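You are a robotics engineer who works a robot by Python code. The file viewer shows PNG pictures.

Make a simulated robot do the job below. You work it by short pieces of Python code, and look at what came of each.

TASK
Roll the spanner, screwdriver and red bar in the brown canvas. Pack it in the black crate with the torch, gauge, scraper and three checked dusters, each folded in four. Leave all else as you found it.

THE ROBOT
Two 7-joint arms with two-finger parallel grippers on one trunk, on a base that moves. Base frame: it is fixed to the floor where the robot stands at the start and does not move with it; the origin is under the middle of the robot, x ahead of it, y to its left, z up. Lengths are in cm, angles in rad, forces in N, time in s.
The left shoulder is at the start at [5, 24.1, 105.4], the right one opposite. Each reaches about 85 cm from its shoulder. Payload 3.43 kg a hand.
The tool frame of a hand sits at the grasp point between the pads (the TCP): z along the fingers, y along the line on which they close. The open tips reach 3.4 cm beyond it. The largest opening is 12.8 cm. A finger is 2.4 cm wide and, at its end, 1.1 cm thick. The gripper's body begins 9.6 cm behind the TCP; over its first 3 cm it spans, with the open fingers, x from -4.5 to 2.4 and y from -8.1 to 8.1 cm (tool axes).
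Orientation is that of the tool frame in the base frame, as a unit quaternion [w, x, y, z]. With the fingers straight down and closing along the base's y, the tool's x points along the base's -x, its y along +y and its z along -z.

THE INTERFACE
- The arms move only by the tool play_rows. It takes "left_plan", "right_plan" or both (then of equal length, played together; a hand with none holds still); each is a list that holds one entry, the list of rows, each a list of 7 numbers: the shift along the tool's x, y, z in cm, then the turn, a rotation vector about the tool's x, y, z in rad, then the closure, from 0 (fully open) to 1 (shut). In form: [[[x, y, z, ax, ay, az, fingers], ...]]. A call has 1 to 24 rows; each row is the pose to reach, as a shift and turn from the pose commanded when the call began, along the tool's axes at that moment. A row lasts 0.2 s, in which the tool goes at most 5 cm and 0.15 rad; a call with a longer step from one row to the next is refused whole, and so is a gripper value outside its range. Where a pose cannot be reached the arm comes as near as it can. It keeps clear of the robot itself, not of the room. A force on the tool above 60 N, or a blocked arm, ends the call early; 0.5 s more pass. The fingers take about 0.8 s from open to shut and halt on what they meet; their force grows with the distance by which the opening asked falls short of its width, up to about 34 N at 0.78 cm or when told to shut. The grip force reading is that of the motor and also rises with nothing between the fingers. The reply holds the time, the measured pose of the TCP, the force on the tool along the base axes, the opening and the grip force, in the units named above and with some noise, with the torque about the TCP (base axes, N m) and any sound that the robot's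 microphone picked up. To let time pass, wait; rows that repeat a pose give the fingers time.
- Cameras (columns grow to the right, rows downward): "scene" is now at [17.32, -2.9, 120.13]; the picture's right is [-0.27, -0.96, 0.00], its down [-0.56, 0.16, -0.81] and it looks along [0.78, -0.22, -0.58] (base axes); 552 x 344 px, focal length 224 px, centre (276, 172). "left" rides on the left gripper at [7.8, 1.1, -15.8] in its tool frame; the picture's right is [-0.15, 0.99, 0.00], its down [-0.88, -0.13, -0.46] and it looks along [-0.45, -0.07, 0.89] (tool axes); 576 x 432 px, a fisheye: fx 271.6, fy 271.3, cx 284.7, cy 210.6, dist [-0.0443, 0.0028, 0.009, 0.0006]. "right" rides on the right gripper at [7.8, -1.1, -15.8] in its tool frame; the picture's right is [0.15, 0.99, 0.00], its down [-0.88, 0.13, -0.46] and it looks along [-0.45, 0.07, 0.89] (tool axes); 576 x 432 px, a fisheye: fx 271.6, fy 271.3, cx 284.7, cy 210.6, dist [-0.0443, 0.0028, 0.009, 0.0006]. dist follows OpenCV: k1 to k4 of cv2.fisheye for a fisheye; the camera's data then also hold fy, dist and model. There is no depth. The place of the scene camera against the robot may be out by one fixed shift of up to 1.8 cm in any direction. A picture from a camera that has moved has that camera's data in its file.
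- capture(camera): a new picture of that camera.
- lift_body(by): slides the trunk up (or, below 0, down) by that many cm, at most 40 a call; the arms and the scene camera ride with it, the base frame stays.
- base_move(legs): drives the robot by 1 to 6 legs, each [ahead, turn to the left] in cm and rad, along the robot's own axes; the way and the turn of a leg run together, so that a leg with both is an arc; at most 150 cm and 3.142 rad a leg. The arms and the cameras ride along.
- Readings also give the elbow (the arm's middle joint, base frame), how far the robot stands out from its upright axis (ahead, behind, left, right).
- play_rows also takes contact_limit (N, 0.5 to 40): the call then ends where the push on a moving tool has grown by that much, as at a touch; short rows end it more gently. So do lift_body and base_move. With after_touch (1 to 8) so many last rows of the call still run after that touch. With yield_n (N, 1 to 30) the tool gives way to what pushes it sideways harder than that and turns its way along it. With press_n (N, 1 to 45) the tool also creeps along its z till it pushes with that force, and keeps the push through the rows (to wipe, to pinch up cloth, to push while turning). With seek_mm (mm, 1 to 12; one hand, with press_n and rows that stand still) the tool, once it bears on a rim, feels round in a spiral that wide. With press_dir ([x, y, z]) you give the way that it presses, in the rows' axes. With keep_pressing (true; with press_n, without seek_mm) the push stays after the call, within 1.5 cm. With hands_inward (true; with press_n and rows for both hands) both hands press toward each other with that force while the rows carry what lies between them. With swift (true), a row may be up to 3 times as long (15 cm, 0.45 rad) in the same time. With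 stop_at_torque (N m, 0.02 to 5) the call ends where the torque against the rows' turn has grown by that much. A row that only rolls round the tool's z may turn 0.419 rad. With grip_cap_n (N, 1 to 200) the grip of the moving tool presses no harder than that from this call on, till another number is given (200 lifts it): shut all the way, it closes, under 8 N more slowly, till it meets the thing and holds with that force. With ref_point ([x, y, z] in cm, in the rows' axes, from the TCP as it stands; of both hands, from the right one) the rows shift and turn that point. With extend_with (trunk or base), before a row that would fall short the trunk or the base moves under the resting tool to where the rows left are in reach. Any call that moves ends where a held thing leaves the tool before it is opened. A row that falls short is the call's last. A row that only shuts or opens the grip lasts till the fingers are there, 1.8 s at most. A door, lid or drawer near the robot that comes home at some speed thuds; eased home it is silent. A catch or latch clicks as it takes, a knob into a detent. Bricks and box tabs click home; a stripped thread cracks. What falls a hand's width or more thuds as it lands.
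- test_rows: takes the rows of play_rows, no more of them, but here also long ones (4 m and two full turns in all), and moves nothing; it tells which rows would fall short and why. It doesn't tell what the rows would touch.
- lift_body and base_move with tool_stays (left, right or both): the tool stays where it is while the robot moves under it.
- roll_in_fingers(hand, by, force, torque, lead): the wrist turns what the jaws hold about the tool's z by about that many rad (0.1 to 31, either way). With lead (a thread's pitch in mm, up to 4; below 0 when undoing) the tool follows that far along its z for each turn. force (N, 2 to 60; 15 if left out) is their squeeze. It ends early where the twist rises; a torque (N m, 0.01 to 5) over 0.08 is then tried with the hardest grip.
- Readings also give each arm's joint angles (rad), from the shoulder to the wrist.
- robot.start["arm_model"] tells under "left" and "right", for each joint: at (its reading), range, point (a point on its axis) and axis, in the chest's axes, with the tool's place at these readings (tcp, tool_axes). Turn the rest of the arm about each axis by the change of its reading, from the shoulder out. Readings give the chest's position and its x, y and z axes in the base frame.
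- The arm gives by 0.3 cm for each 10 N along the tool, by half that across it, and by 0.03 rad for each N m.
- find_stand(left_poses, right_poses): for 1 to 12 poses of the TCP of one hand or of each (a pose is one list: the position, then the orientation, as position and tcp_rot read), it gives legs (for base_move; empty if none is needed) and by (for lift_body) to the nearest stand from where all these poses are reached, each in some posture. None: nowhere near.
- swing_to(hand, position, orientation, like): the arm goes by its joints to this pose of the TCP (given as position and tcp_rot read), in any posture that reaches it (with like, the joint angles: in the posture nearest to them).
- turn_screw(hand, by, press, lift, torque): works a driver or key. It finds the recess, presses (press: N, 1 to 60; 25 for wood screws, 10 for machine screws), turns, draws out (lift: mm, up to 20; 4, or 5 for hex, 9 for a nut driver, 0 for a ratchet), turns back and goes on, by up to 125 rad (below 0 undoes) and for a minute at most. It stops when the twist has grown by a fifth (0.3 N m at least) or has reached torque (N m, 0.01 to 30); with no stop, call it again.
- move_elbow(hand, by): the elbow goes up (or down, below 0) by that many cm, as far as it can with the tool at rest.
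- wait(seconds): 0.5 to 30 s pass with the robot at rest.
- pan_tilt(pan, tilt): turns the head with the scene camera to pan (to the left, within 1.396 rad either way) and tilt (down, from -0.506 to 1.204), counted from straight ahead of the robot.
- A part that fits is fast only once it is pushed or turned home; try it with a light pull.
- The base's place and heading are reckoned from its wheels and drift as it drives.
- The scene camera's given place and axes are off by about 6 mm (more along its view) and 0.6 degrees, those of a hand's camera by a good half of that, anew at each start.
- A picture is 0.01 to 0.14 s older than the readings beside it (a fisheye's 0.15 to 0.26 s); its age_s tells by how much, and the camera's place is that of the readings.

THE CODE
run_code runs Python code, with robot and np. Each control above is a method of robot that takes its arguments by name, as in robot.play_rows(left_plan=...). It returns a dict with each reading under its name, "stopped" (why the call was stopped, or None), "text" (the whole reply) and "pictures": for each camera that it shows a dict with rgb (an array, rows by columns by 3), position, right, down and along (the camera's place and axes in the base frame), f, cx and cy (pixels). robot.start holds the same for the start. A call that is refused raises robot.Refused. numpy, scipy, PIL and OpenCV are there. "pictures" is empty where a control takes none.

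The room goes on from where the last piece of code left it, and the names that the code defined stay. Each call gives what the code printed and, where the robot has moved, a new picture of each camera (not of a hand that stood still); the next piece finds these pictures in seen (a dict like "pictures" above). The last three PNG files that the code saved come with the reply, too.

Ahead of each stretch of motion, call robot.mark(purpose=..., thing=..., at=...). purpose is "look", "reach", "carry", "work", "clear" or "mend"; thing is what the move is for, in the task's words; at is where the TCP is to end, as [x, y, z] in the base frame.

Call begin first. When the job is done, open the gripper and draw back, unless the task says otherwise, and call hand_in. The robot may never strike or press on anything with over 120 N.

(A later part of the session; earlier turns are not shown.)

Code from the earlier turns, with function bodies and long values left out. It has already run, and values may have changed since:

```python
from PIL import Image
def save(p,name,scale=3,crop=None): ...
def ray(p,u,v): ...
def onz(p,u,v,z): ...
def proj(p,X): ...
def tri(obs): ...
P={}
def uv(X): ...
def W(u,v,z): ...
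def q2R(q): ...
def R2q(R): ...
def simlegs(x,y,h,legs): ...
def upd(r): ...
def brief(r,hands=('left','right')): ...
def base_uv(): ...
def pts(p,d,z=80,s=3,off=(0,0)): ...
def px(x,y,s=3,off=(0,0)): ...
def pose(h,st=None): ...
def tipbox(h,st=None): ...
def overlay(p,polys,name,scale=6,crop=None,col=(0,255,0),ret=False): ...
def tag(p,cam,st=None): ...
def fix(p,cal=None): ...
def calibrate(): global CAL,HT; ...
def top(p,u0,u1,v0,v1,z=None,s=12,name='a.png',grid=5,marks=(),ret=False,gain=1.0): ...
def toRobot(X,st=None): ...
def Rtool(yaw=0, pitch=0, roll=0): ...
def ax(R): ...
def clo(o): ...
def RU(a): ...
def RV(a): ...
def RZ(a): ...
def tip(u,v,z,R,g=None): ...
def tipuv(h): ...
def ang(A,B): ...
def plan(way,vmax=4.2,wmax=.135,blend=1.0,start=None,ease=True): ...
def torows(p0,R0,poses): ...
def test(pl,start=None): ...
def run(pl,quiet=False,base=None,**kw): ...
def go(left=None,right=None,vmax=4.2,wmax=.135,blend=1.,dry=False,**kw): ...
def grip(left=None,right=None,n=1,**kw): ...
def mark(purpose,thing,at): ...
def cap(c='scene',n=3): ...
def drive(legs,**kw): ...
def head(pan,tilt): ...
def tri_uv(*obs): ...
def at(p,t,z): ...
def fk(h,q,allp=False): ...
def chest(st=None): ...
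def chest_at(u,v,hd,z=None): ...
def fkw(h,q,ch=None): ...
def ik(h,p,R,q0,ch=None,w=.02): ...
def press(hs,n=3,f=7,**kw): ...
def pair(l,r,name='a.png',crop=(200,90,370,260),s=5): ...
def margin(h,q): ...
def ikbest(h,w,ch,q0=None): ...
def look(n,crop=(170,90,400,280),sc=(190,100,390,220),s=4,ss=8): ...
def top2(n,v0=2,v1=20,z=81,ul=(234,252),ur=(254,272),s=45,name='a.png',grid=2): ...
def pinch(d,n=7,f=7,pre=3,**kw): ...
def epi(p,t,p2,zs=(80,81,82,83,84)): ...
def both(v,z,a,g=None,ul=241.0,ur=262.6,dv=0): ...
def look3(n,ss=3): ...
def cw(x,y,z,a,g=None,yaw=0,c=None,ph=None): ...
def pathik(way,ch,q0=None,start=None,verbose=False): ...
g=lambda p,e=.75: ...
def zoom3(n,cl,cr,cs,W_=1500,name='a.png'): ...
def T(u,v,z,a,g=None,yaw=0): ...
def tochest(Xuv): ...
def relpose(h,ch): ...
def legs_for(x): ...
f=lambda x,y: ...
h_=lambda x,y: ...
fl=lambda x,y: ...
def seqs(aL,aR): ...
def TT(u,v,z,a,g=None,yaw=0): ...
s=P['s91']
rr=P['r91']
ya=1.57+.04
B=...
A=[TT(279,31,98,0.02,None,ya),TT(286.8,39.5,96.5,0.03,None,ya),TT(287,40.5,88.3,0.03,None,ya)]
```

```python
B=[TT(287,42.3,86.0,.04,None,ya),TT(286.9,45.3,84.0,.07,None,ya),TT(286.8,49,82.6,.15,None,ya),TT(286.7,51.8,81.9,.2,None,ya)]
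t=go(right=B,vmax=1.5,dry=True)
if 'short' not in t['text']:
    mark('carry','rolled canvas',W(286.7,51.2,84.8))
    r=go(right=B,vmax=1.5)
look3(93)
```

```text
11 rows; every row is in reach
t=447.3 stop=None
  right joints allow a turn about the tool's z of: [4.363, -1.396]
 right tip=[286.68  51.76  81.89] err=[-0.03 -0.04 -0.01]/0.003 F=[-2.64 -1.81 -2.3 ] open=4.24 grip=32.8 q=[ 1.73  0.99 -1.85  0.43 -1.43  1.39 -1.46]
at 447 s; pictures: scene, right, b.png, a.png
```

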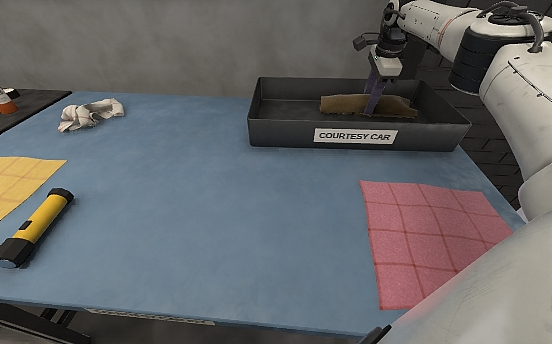

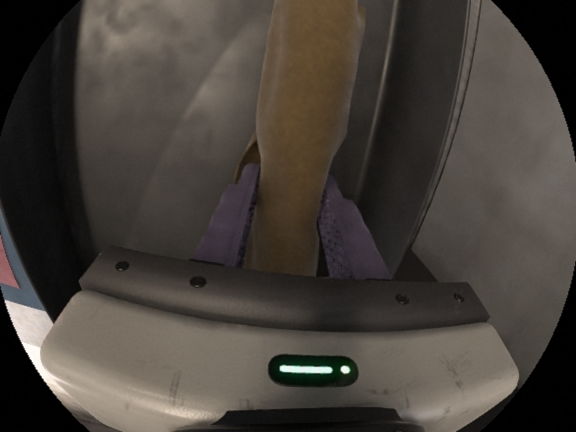

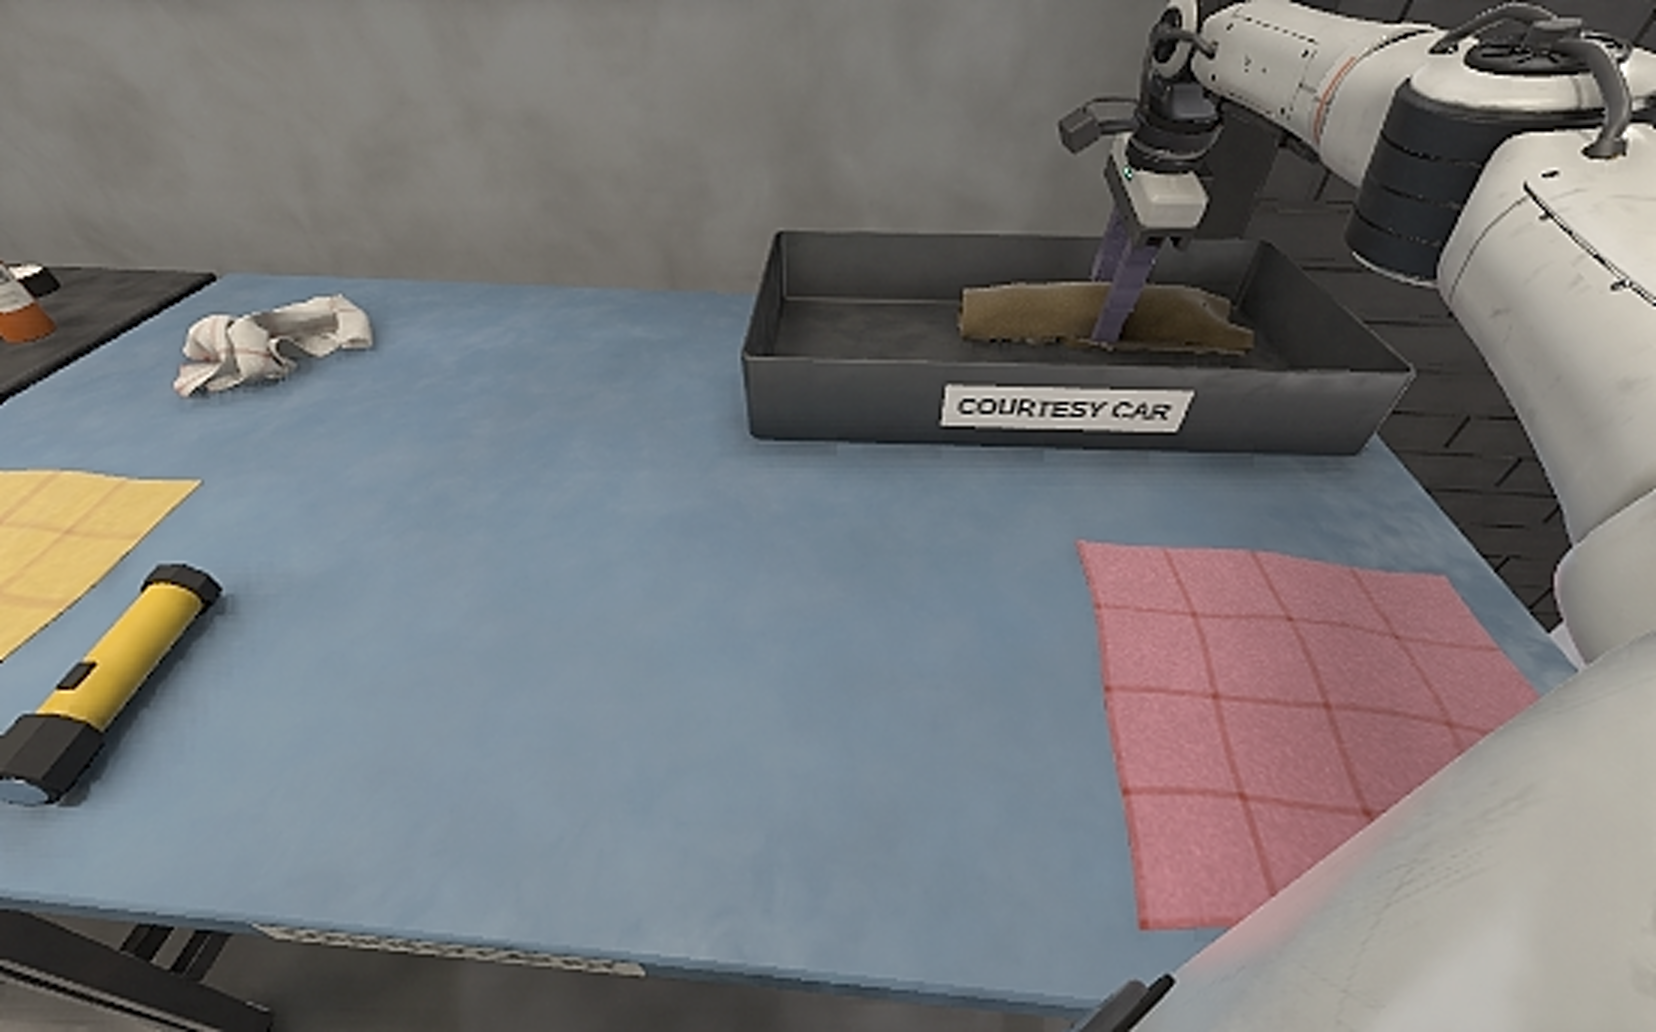

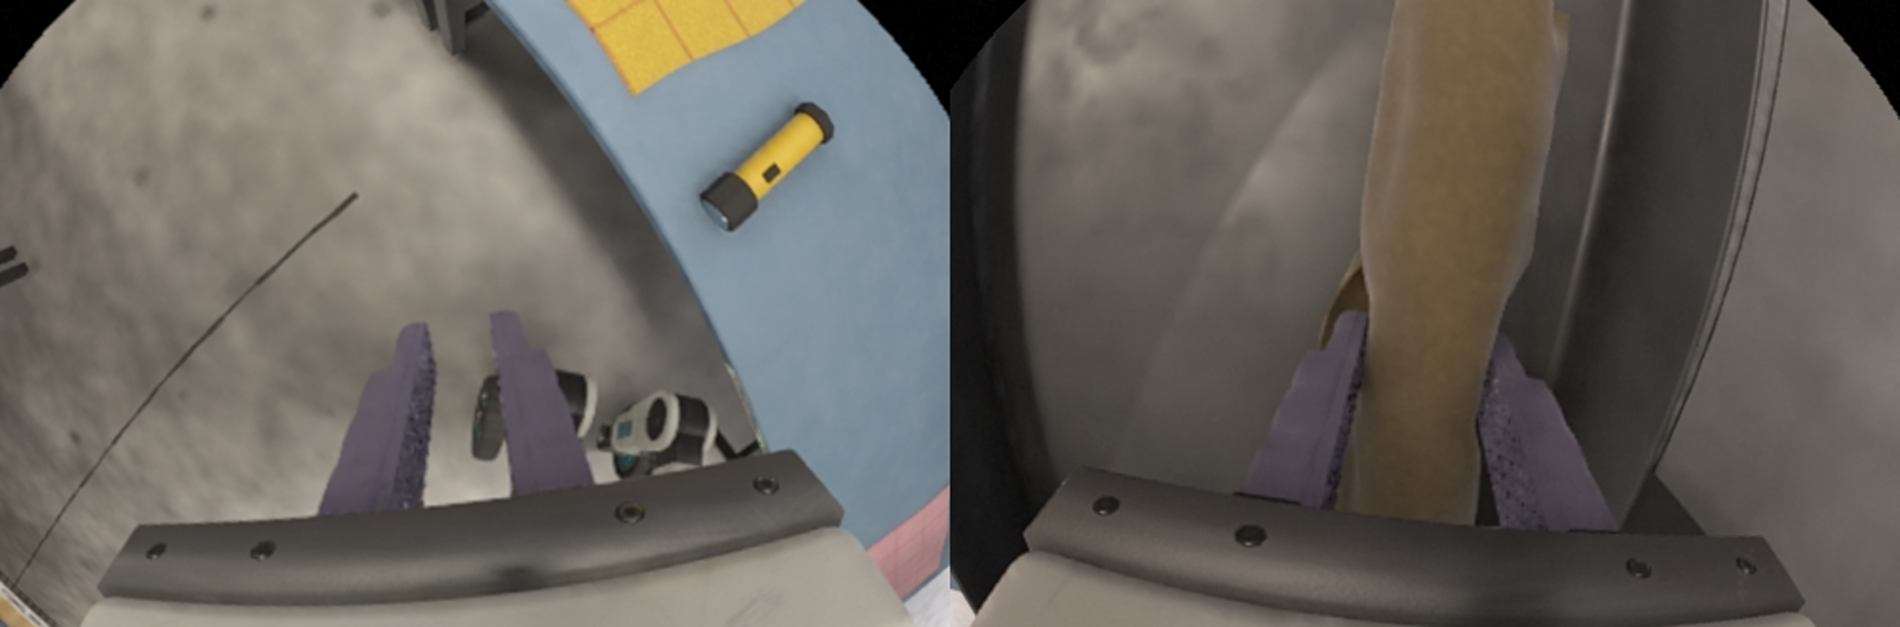

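```python
mark('carry','rolled canvas',W(286.7,51.2,84.6))
r=go(right=[TT(286.7,51.9,81.2,.2,None,ya)],vmax=.3,contact_limit=6)
print(tipuv('right'))
```

```text
t=448.7 stop=stopped in row 4 (right hand): the force on the tool changed by as much as was asked; the commanded pose now lies on the row's line, as far along as the tool got
  right joints allow a turn about the tool's z of: [4.363, -1.396]
  stopped in row 4 (right hand): the force on the tool changed by as much as was asked; the commanded pose now lies on the row's line, as far along as the tool got
 right tip=[286.7   51.88  81.55] err=[ 0.01 -0.02  0.35]/0.001 F=[-1.67 -0.39 -0.7 ] open=4.24 grip=32.2 q=[ 1.72  0.98 -1.85  0.4  -1.42  1.39 -1.48]
[286.7   51.88  81.55]
at 449 s; pictures: scene, right
```

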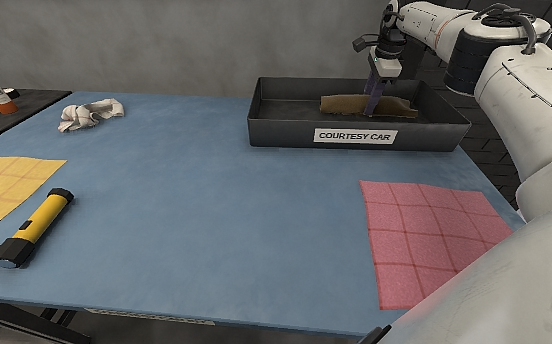

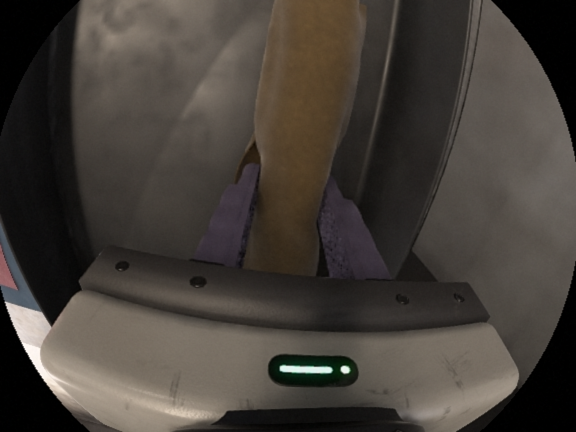

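```python
mark('clear','rolled canvas',W(286,44,101))
p,R=pose('right')
r=run({'right':[(p,R,clo(4.9)),(p+np.array([0,0,.1]),R,clo(5.6)),(p+np.array([0,0,.25]),R,clo(6.4)),(p+np.array([0,0,.4]),R,clo(7.0)),(p+np.array([0,0,.6]),R,clo(7.0))]})
P['r94a']=cap('right')
r=go(right=[TT(286.7,51.2,87,.18,None,ya),TT(286,47,94,.12,None,ya),TT(285,42,97,.08,None,1.3)],vmax=2.8)
look3(94)
```

```text
t=455.5 stop=None
  right joints allow a turn about the tool's z of: [4.363, -1.396]
 right tip=[286.72  51.88  82.07] err=[ 0.02  0.01 -0.08]/0.002 F=[-2.51 -1.01  1.3 ] open=7.04 grip=0.1 q=[ 1.72  0.97 -1.84  0.38 -1.43  1.4  -1.49]
t=457.8 stop=None
  right joints allow a turn about the tool's z of: [3.84, -2.094]
 right tip=[285.03  42.01  97.01] err=[0.04 0.   0.01]/0.002 F=[-2.66 -0.    0.5 ] open=7.04 grip=0.0 q=[ 2.19  1.13 -1.87  0.87 -1.58  1.86 -0.89]
at 458 s; pictures: scene, right, b.png, a.png
```

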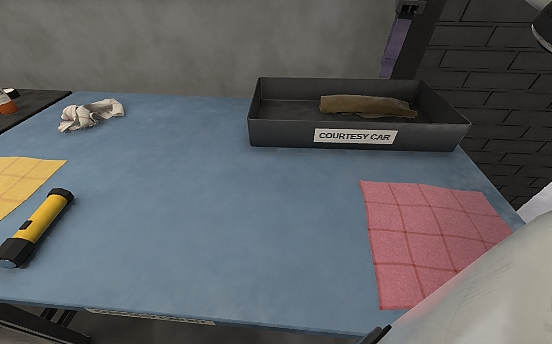

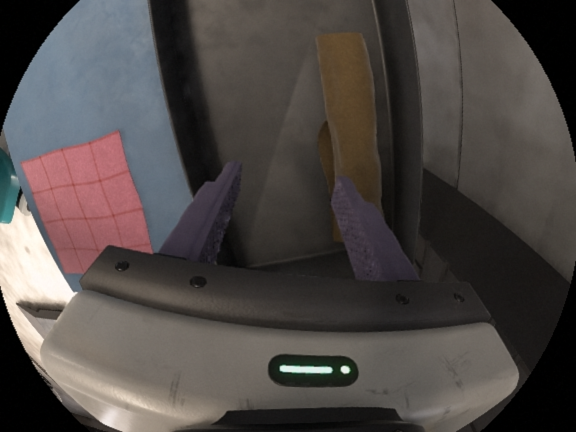

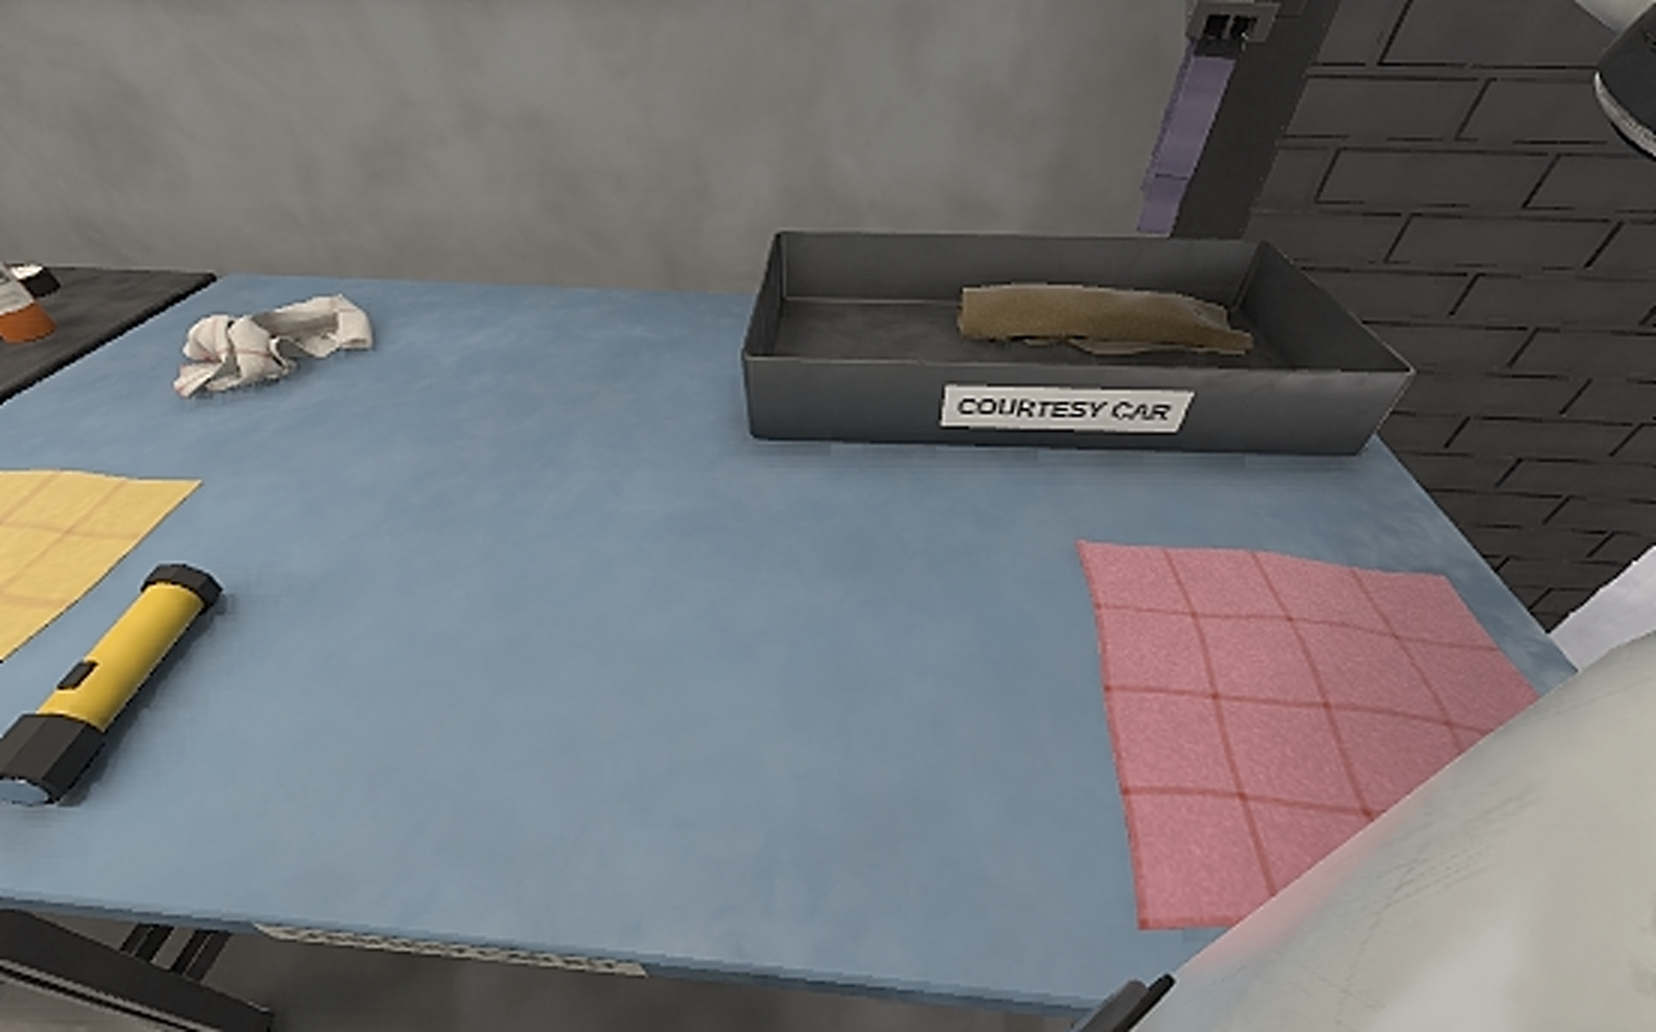

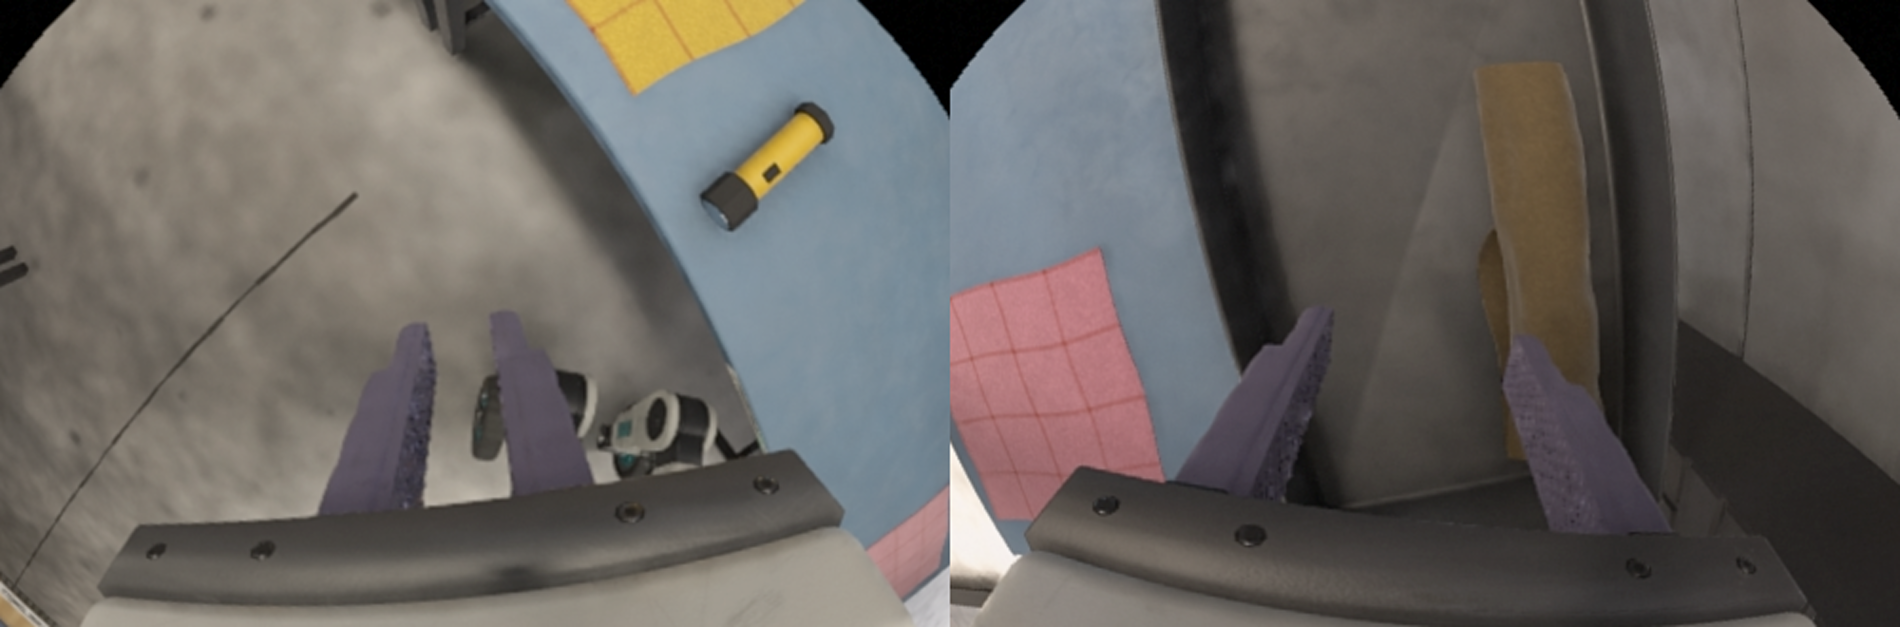

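```python
def proj_ok(p,X):
    d=X-np.array(p['position']);z=d@np.array(p['along']);x=d@np.array(p['right']);y=d@np.array(p['down'])
    return z,np.linalg.norm(d),x/z,y/z
for nm,X in (('gauge',W(155,50,82)),('scraper',W(54,3,81))):
    L=[]
    for k,p in P.items():
        try:
            z,d,x,y=proj_ok(p,X)
            if z>0 and abs(x)<1.15 and abs(y)<.72: L.append((round(d),k,p['rgb'].shape[:2]))
        except Exception as e: pass
    print(nm,sorted(L)[:8])
a=top(P['r94'],250,310,28,64,s=24,z=81,grid=5,ret=True,gain=1.6)
Image.fromarray(a).save('a.png')
```

```text
gauge [(46, 'l8', (432, 576)), (112, 'l44', (432, 576)), (114, 's2', (344, 552)), (117, 's3', (344, 552)), (121, 's12', (344, 552)), (121, 's4', (344, 552)), (121, 's5', (344, 552)), (121, 's8', (344, 552))]
scraper [(44, 'l0', (432, 576)), (50, 'r0', (432, 576)), (54, 's0', (344, 552))]
at 458 s; pictures: a.png
```

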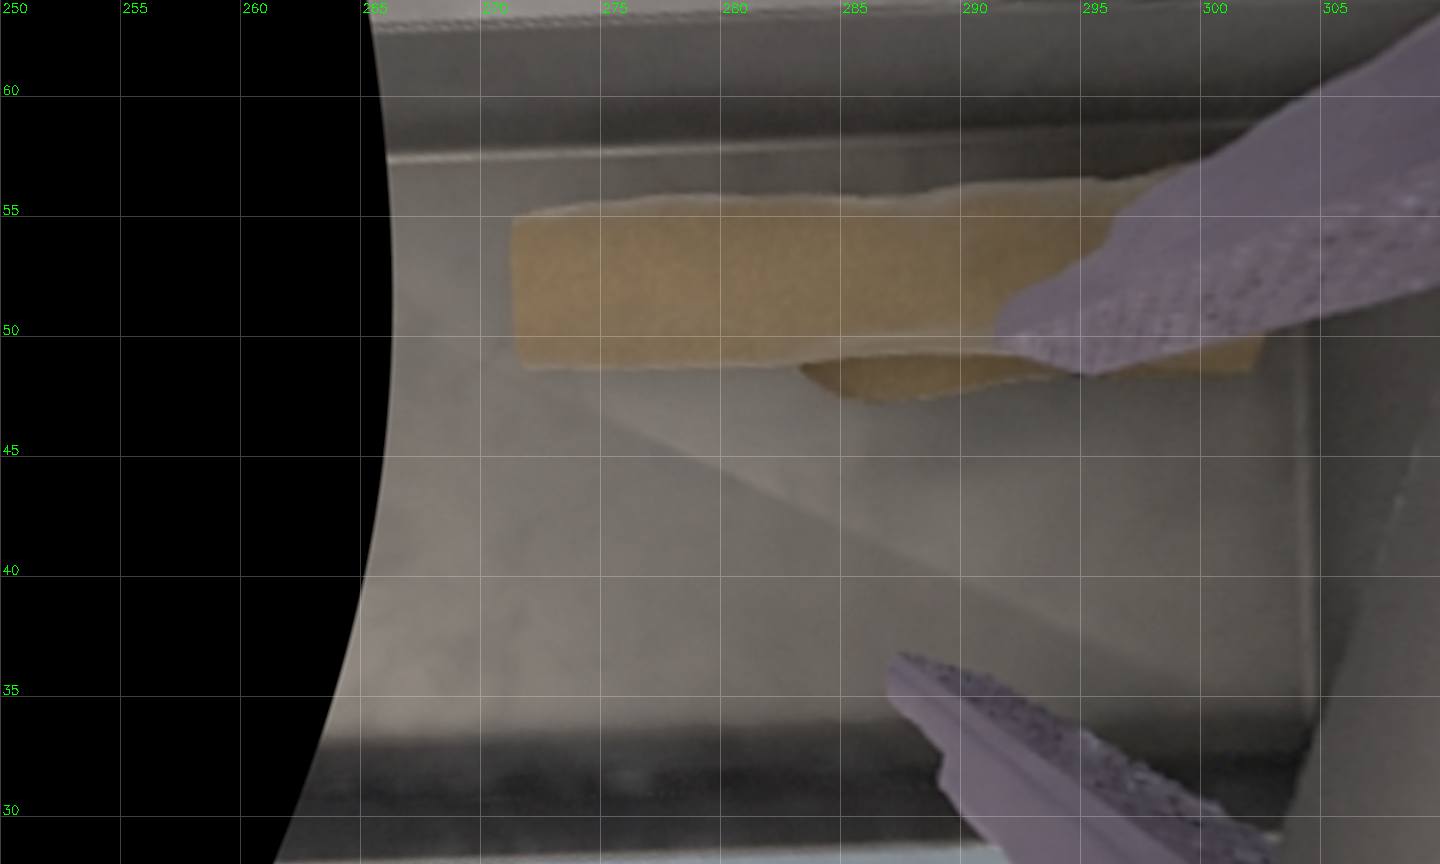

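```python
a=top(P['s0'],35,80,-15,25,s=18,z=81,grid=5,ret=True,gain=1.2);b=top(P['l0'],35,80,-15,25,s=18,z=81,grid=5,ret=True,gain=1.2)
c=top(P['l8'],135,180,25,65,s=18,z=81,grid=5,ret=True,gain=1.3);d=top(P['s2'],135,180,25,65,s=18,z=81,grid=5,ret=True,gain=1.3)
Image.fromarray(np.vstack([np.hstack([a,b]),np.hstack([c,d])])).save('a.png')
save(P['s0'],'b.png',3)
save(P['l8'],'c.png',2.5)
```

```text
Traceback (most recent call last):
  File "code158", line 3, in <module>
    c=top(P['l8'],135,180,25,65,s=18,z=81,grid=5,ret=True,gain=1.3);d=top(P['s2'],135,180,25,65,s=18,z=81,grid=5,ret=True,gain=1.3)
                                                                      ~~~^^^^^^^^^^^^^^^^^^^^^^^^^^^^^^^^^^^^^^^^^^^^^^^^^^^^^^^^^^
  File "code14", line 20, in top
    q=fix(p)
  File "code13", line 9, in fix
    i=dict(scene=0,left=6,right=12)[p['cam']]
                                    ~^^^^^^^
KeyError: 'cam'
at 458 s; pictures: none, as the robot has not moved
```

```python
for k,p in P.items():
    if 'cam' not in p: p['cam']=dict(s='scene',l='left',r='right')[k[0]]
a=top(P['s0'],35,80,-15,25,s=18,z=81,grid=5,ret=True,gain=1.2);b=top(P['l0'],35,80,-15,25,s=18,z=81,grid=5,ret=True,gain=1.2)
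c=top(P['l8'],135,180,25,65,s=18,z=81,grid=5,ret=True,gain=1.3);d=top(P['s2'],135,180,25,65,s=18,z=81,grid=5,ret=True,gain=1.3)
Image.fromarray(np.vstack([np.hstack([a,b]),np.hstack([c,d])])).save('a.png')
save(P['s0'],'b.png',3)
save(P['s2'],'c.png',3)
```

```text
Traceback (most recent call last):
  File "code159", line 5, in <module>
    c=top(P['l8'],135,180,25,65,s=18,z=81,grid=5,ret=True,gain=1.3);d=top(P['s2'],135,180,25,65,s=18,z=81,grid=5,ret=True,gain=1.3)
                                                                      ~~~^^^^^^^^^^^^^^^^^^^^^^^^^^^^^^^^^^^^^^^^^^^^^^^^^^^^^^^^^^
  File "code14", line 20, in top
    q=fix(p)
  File "code13", line 12, in fix
    if i==0: pos=pos+Rot.from_rotvec([0,0,p['heading']]).apply(cal[18:21])
                                          ~^^^^^^^^^^^
KeyError: 'heading'
at 458 s; pictures: none, as the robot has not moved
```

```python
print([k for k,p in P.items() if k[0]=='s' and 'heading' not in p])
d=top(P['s12'],135,180,25,65,s=18,z=81,grid=5,ret=True,gain=1.3)
Image.fromarray(np.vstack([np.hstack([a,b]),np.hstack([c,d])])).save('a.png')
save(P['s0'],'b.png',3)
save(P['s2'],'c.png',3)
```

```text
['s1', 's2']
at 458 s; pictures: a.png, b.png, c.png
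```

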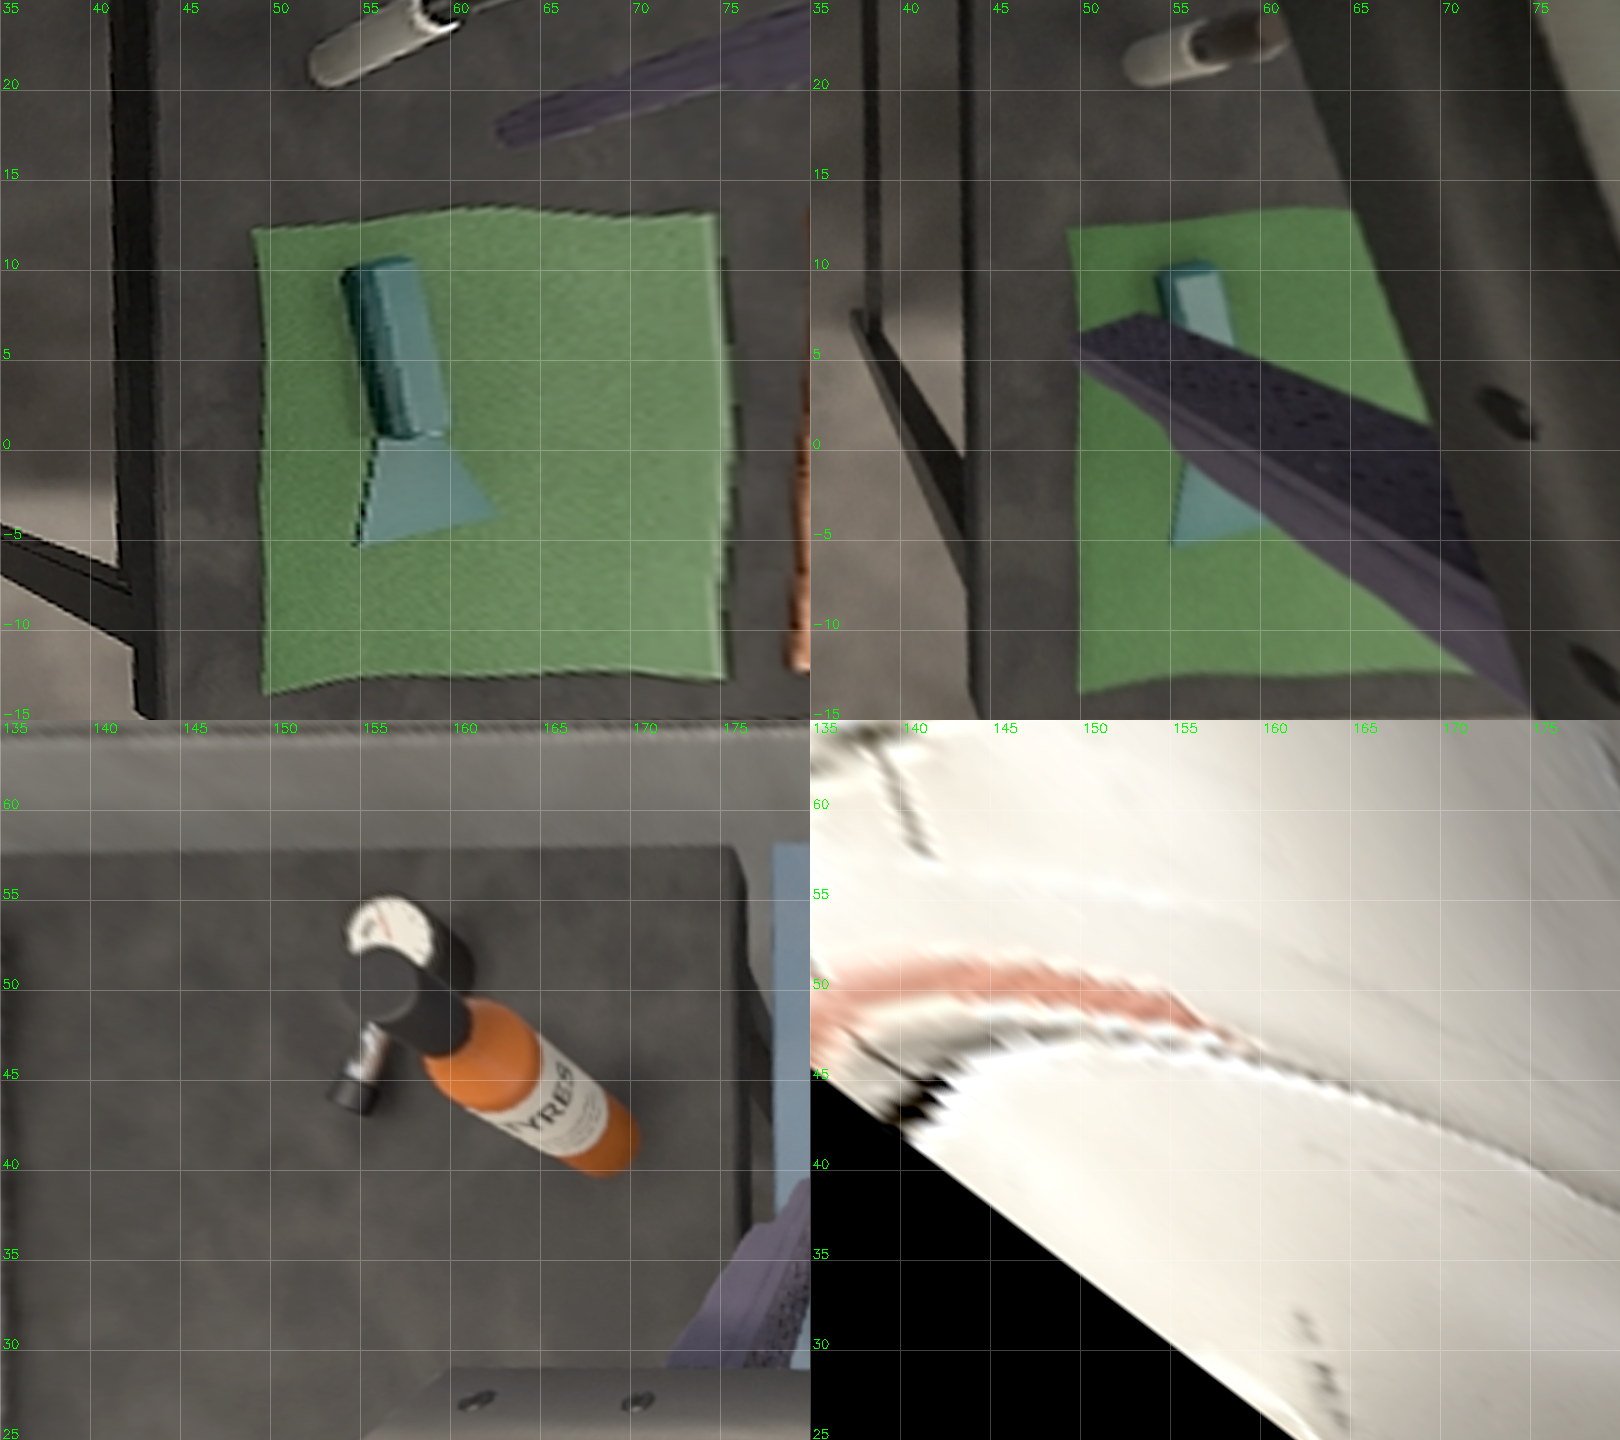

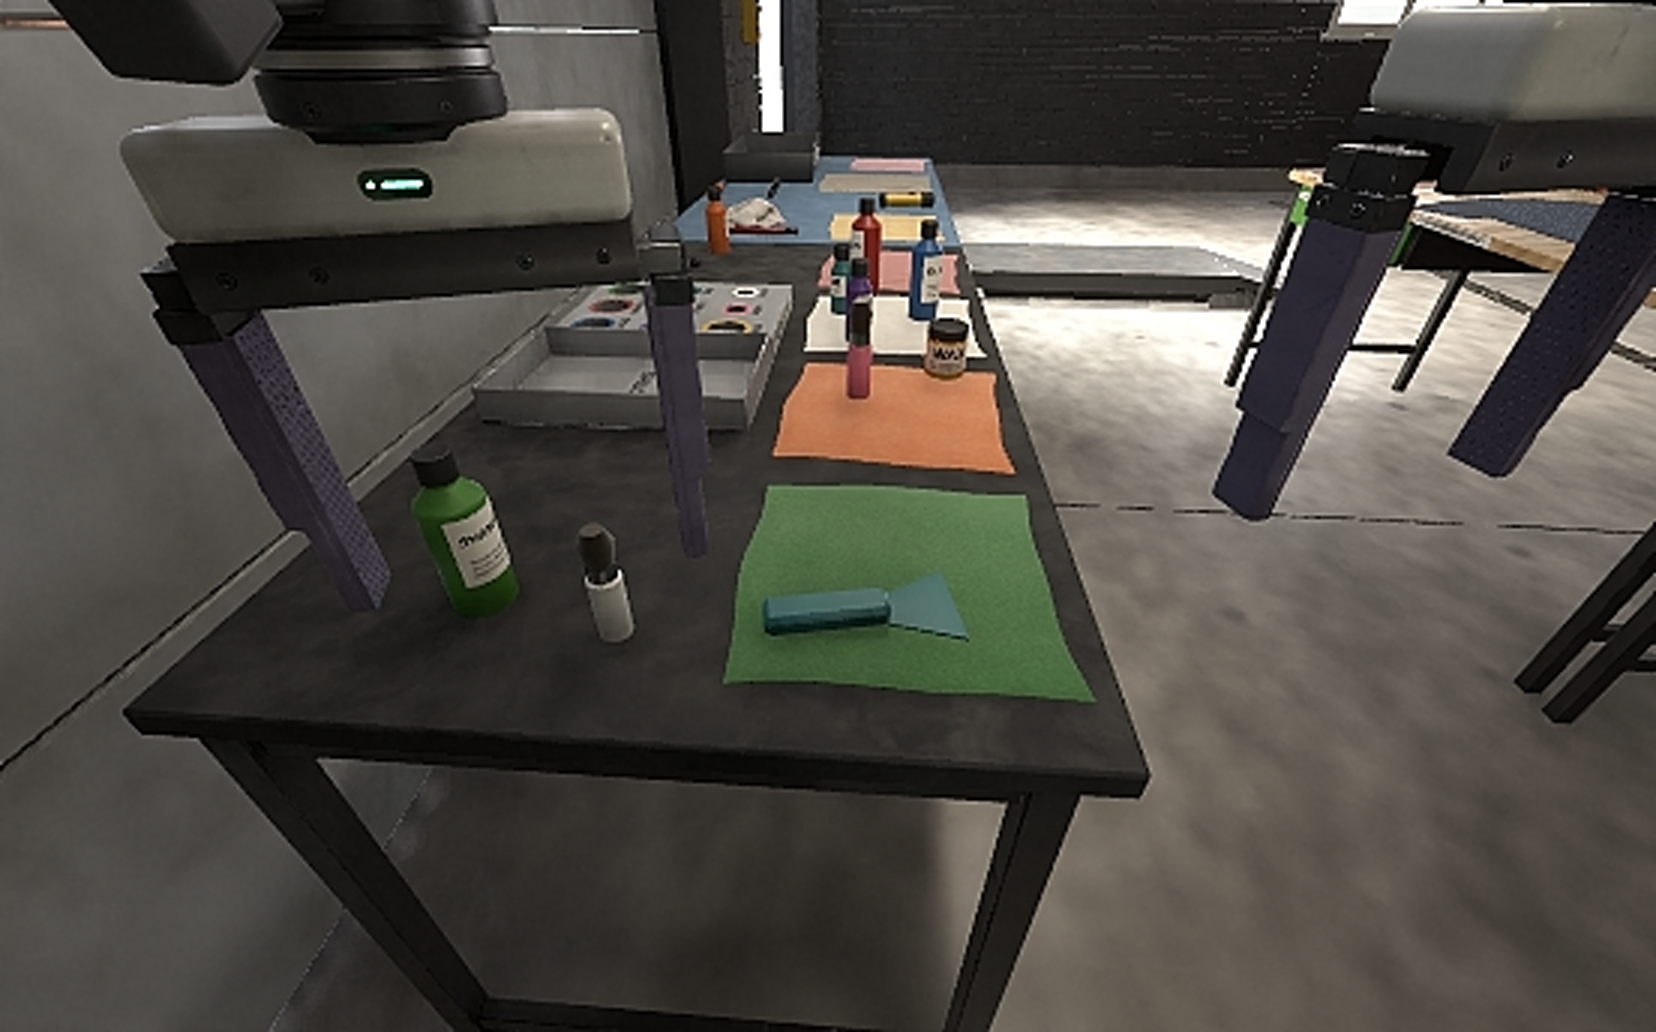

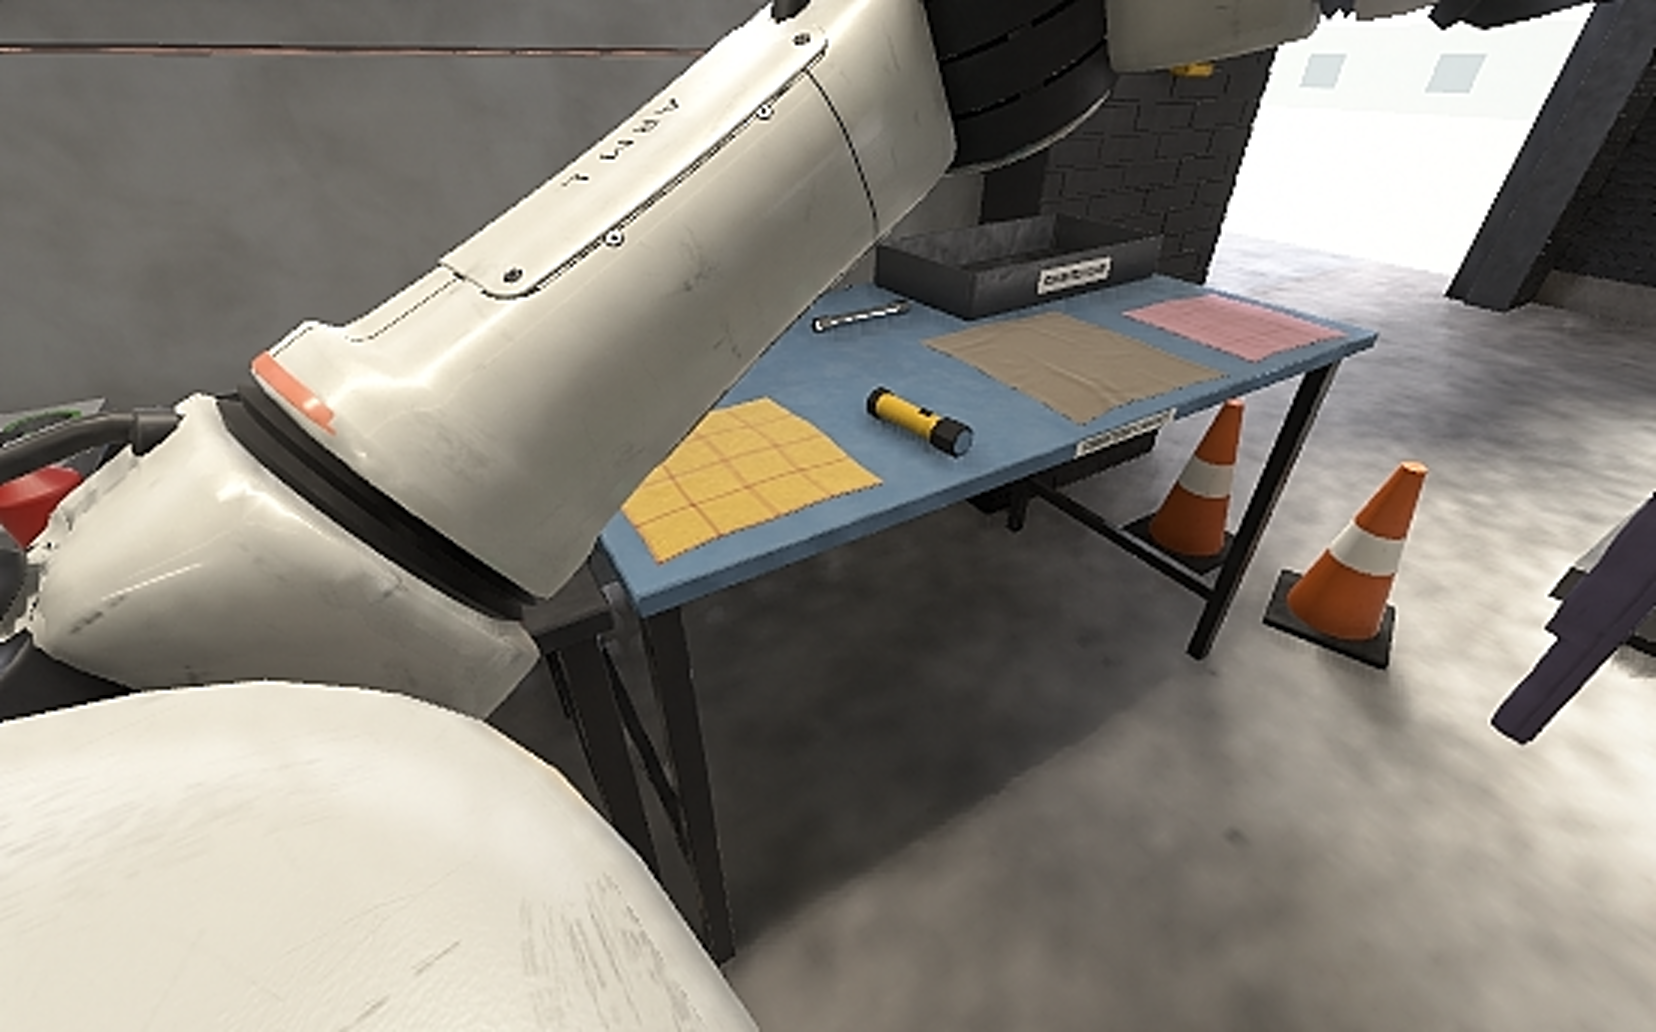

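```python
top(P['s91'],270,310,-12,26,s=30,z=80.1,grid=2,gain=1.1,name='a.png')
```

```text
at 458 s; pictures: a.png
```

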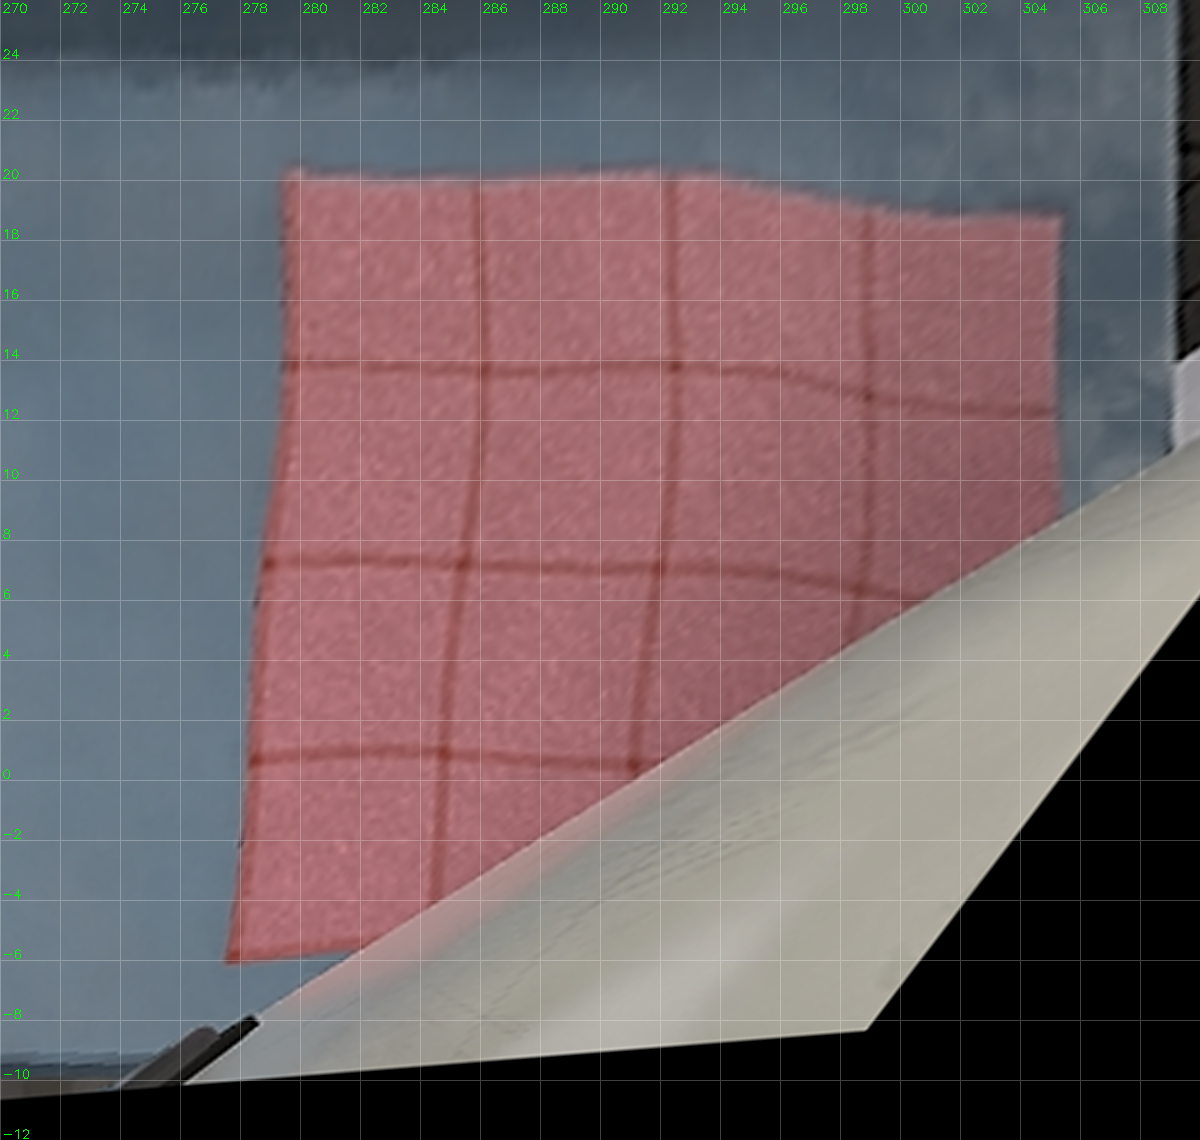

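```python
def tobase(q,b=None):
    b=base_uv() if b is None else b;d=q[:2]-b[:2];c,s=np.cos(b[2]),np.sin(b[2]);return np.round([c*d[0]+s*d[1],-s*d[0]+c*d[1]],1)
p=P['l94']
for nm,(x,y) in (('wheelA',(485,430)),('wheelB',(630,460)),('A top',(590,400))):
    for z in (3,12):
        q=at(p,(40+x/1.9,y/1.9),z);print(nm,z,np.round(q,1),tobase(q))
print(P['l0'].keys())
print(robot.start['text'][:1500])
save(g(P['r87'],.8),'a.png',2.5)
```

```text
wheelA 3 [263.1 -57.    3. ] [-15.1  19.1]
wheelA 12 [258.6 -54.1  12. ] [-9.9 20.6]
wheelB 3 [296.8 -30.4   3. ] [-17.  -23.8]
wheelB 12 [289.7 -29.5  12. ] [-11.7 -19. ]
A top 3 [272.8 -30.    3. ] [-1.  -5.9]
A top 12 [267.5 -29.2  12. ] [ 3.1 -2.5]
dict_keys(['position', 'right', 'down', 'along', 'f', 'cx', 'cy', 'fy', 'dist', 'model', 'age_s', 'rgb', 'cam', 'heading'])
t: 0.0
left_position: [44.06, 2.36, 101.7]
left_tcp_rot: [0.0, -0.002, 1.0, -0.001]
left_ft_force: [0.0, 0.0, 0.0]
left_wrist_torque: [0.0, 0.0, 0.0]
left_opening: 12.8
left_grasp_force: 0.1
left_joint angles: [2.077, 0.234, -1.62, 1.415, -1.091, 1.712, -1.934]
left_elbow: [31.8, 29.4, 120.1]
right_position: [36.67, -35.2, 104.56]
right_tcp_rot: [0.0, 0.001, 1.0, 0.0]
right_ft_force: [0.0, 0.0, 0.0]
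right_wrist_torque: [0.0, 0.0, 0.0]
right_opening: 12.8
right_grasp_force: 0.1
right_joint angles: [-0.182, 2.197, 0.543, 1.822, -0.895, 1.677, -2.62]
right_elbow: [10.1, -48.6, 123.8]
trunk travel left (down, up): [-22.5, 17.6]
robot x, y, heading: [0.09, -0.45, -0.002]
stands out: [48.0, 28.0, 35.0, 56.0]
chest position: [0.0, -0.0, 105.36]
chest axes: [[1.0, 0.0, 0.0], [0.0, 1.0, 0.0], [0.0, 0.0, 1.0]]
head pan, tilt: [-0.274, 0.621]
at 458 s; pictures: a.png
```

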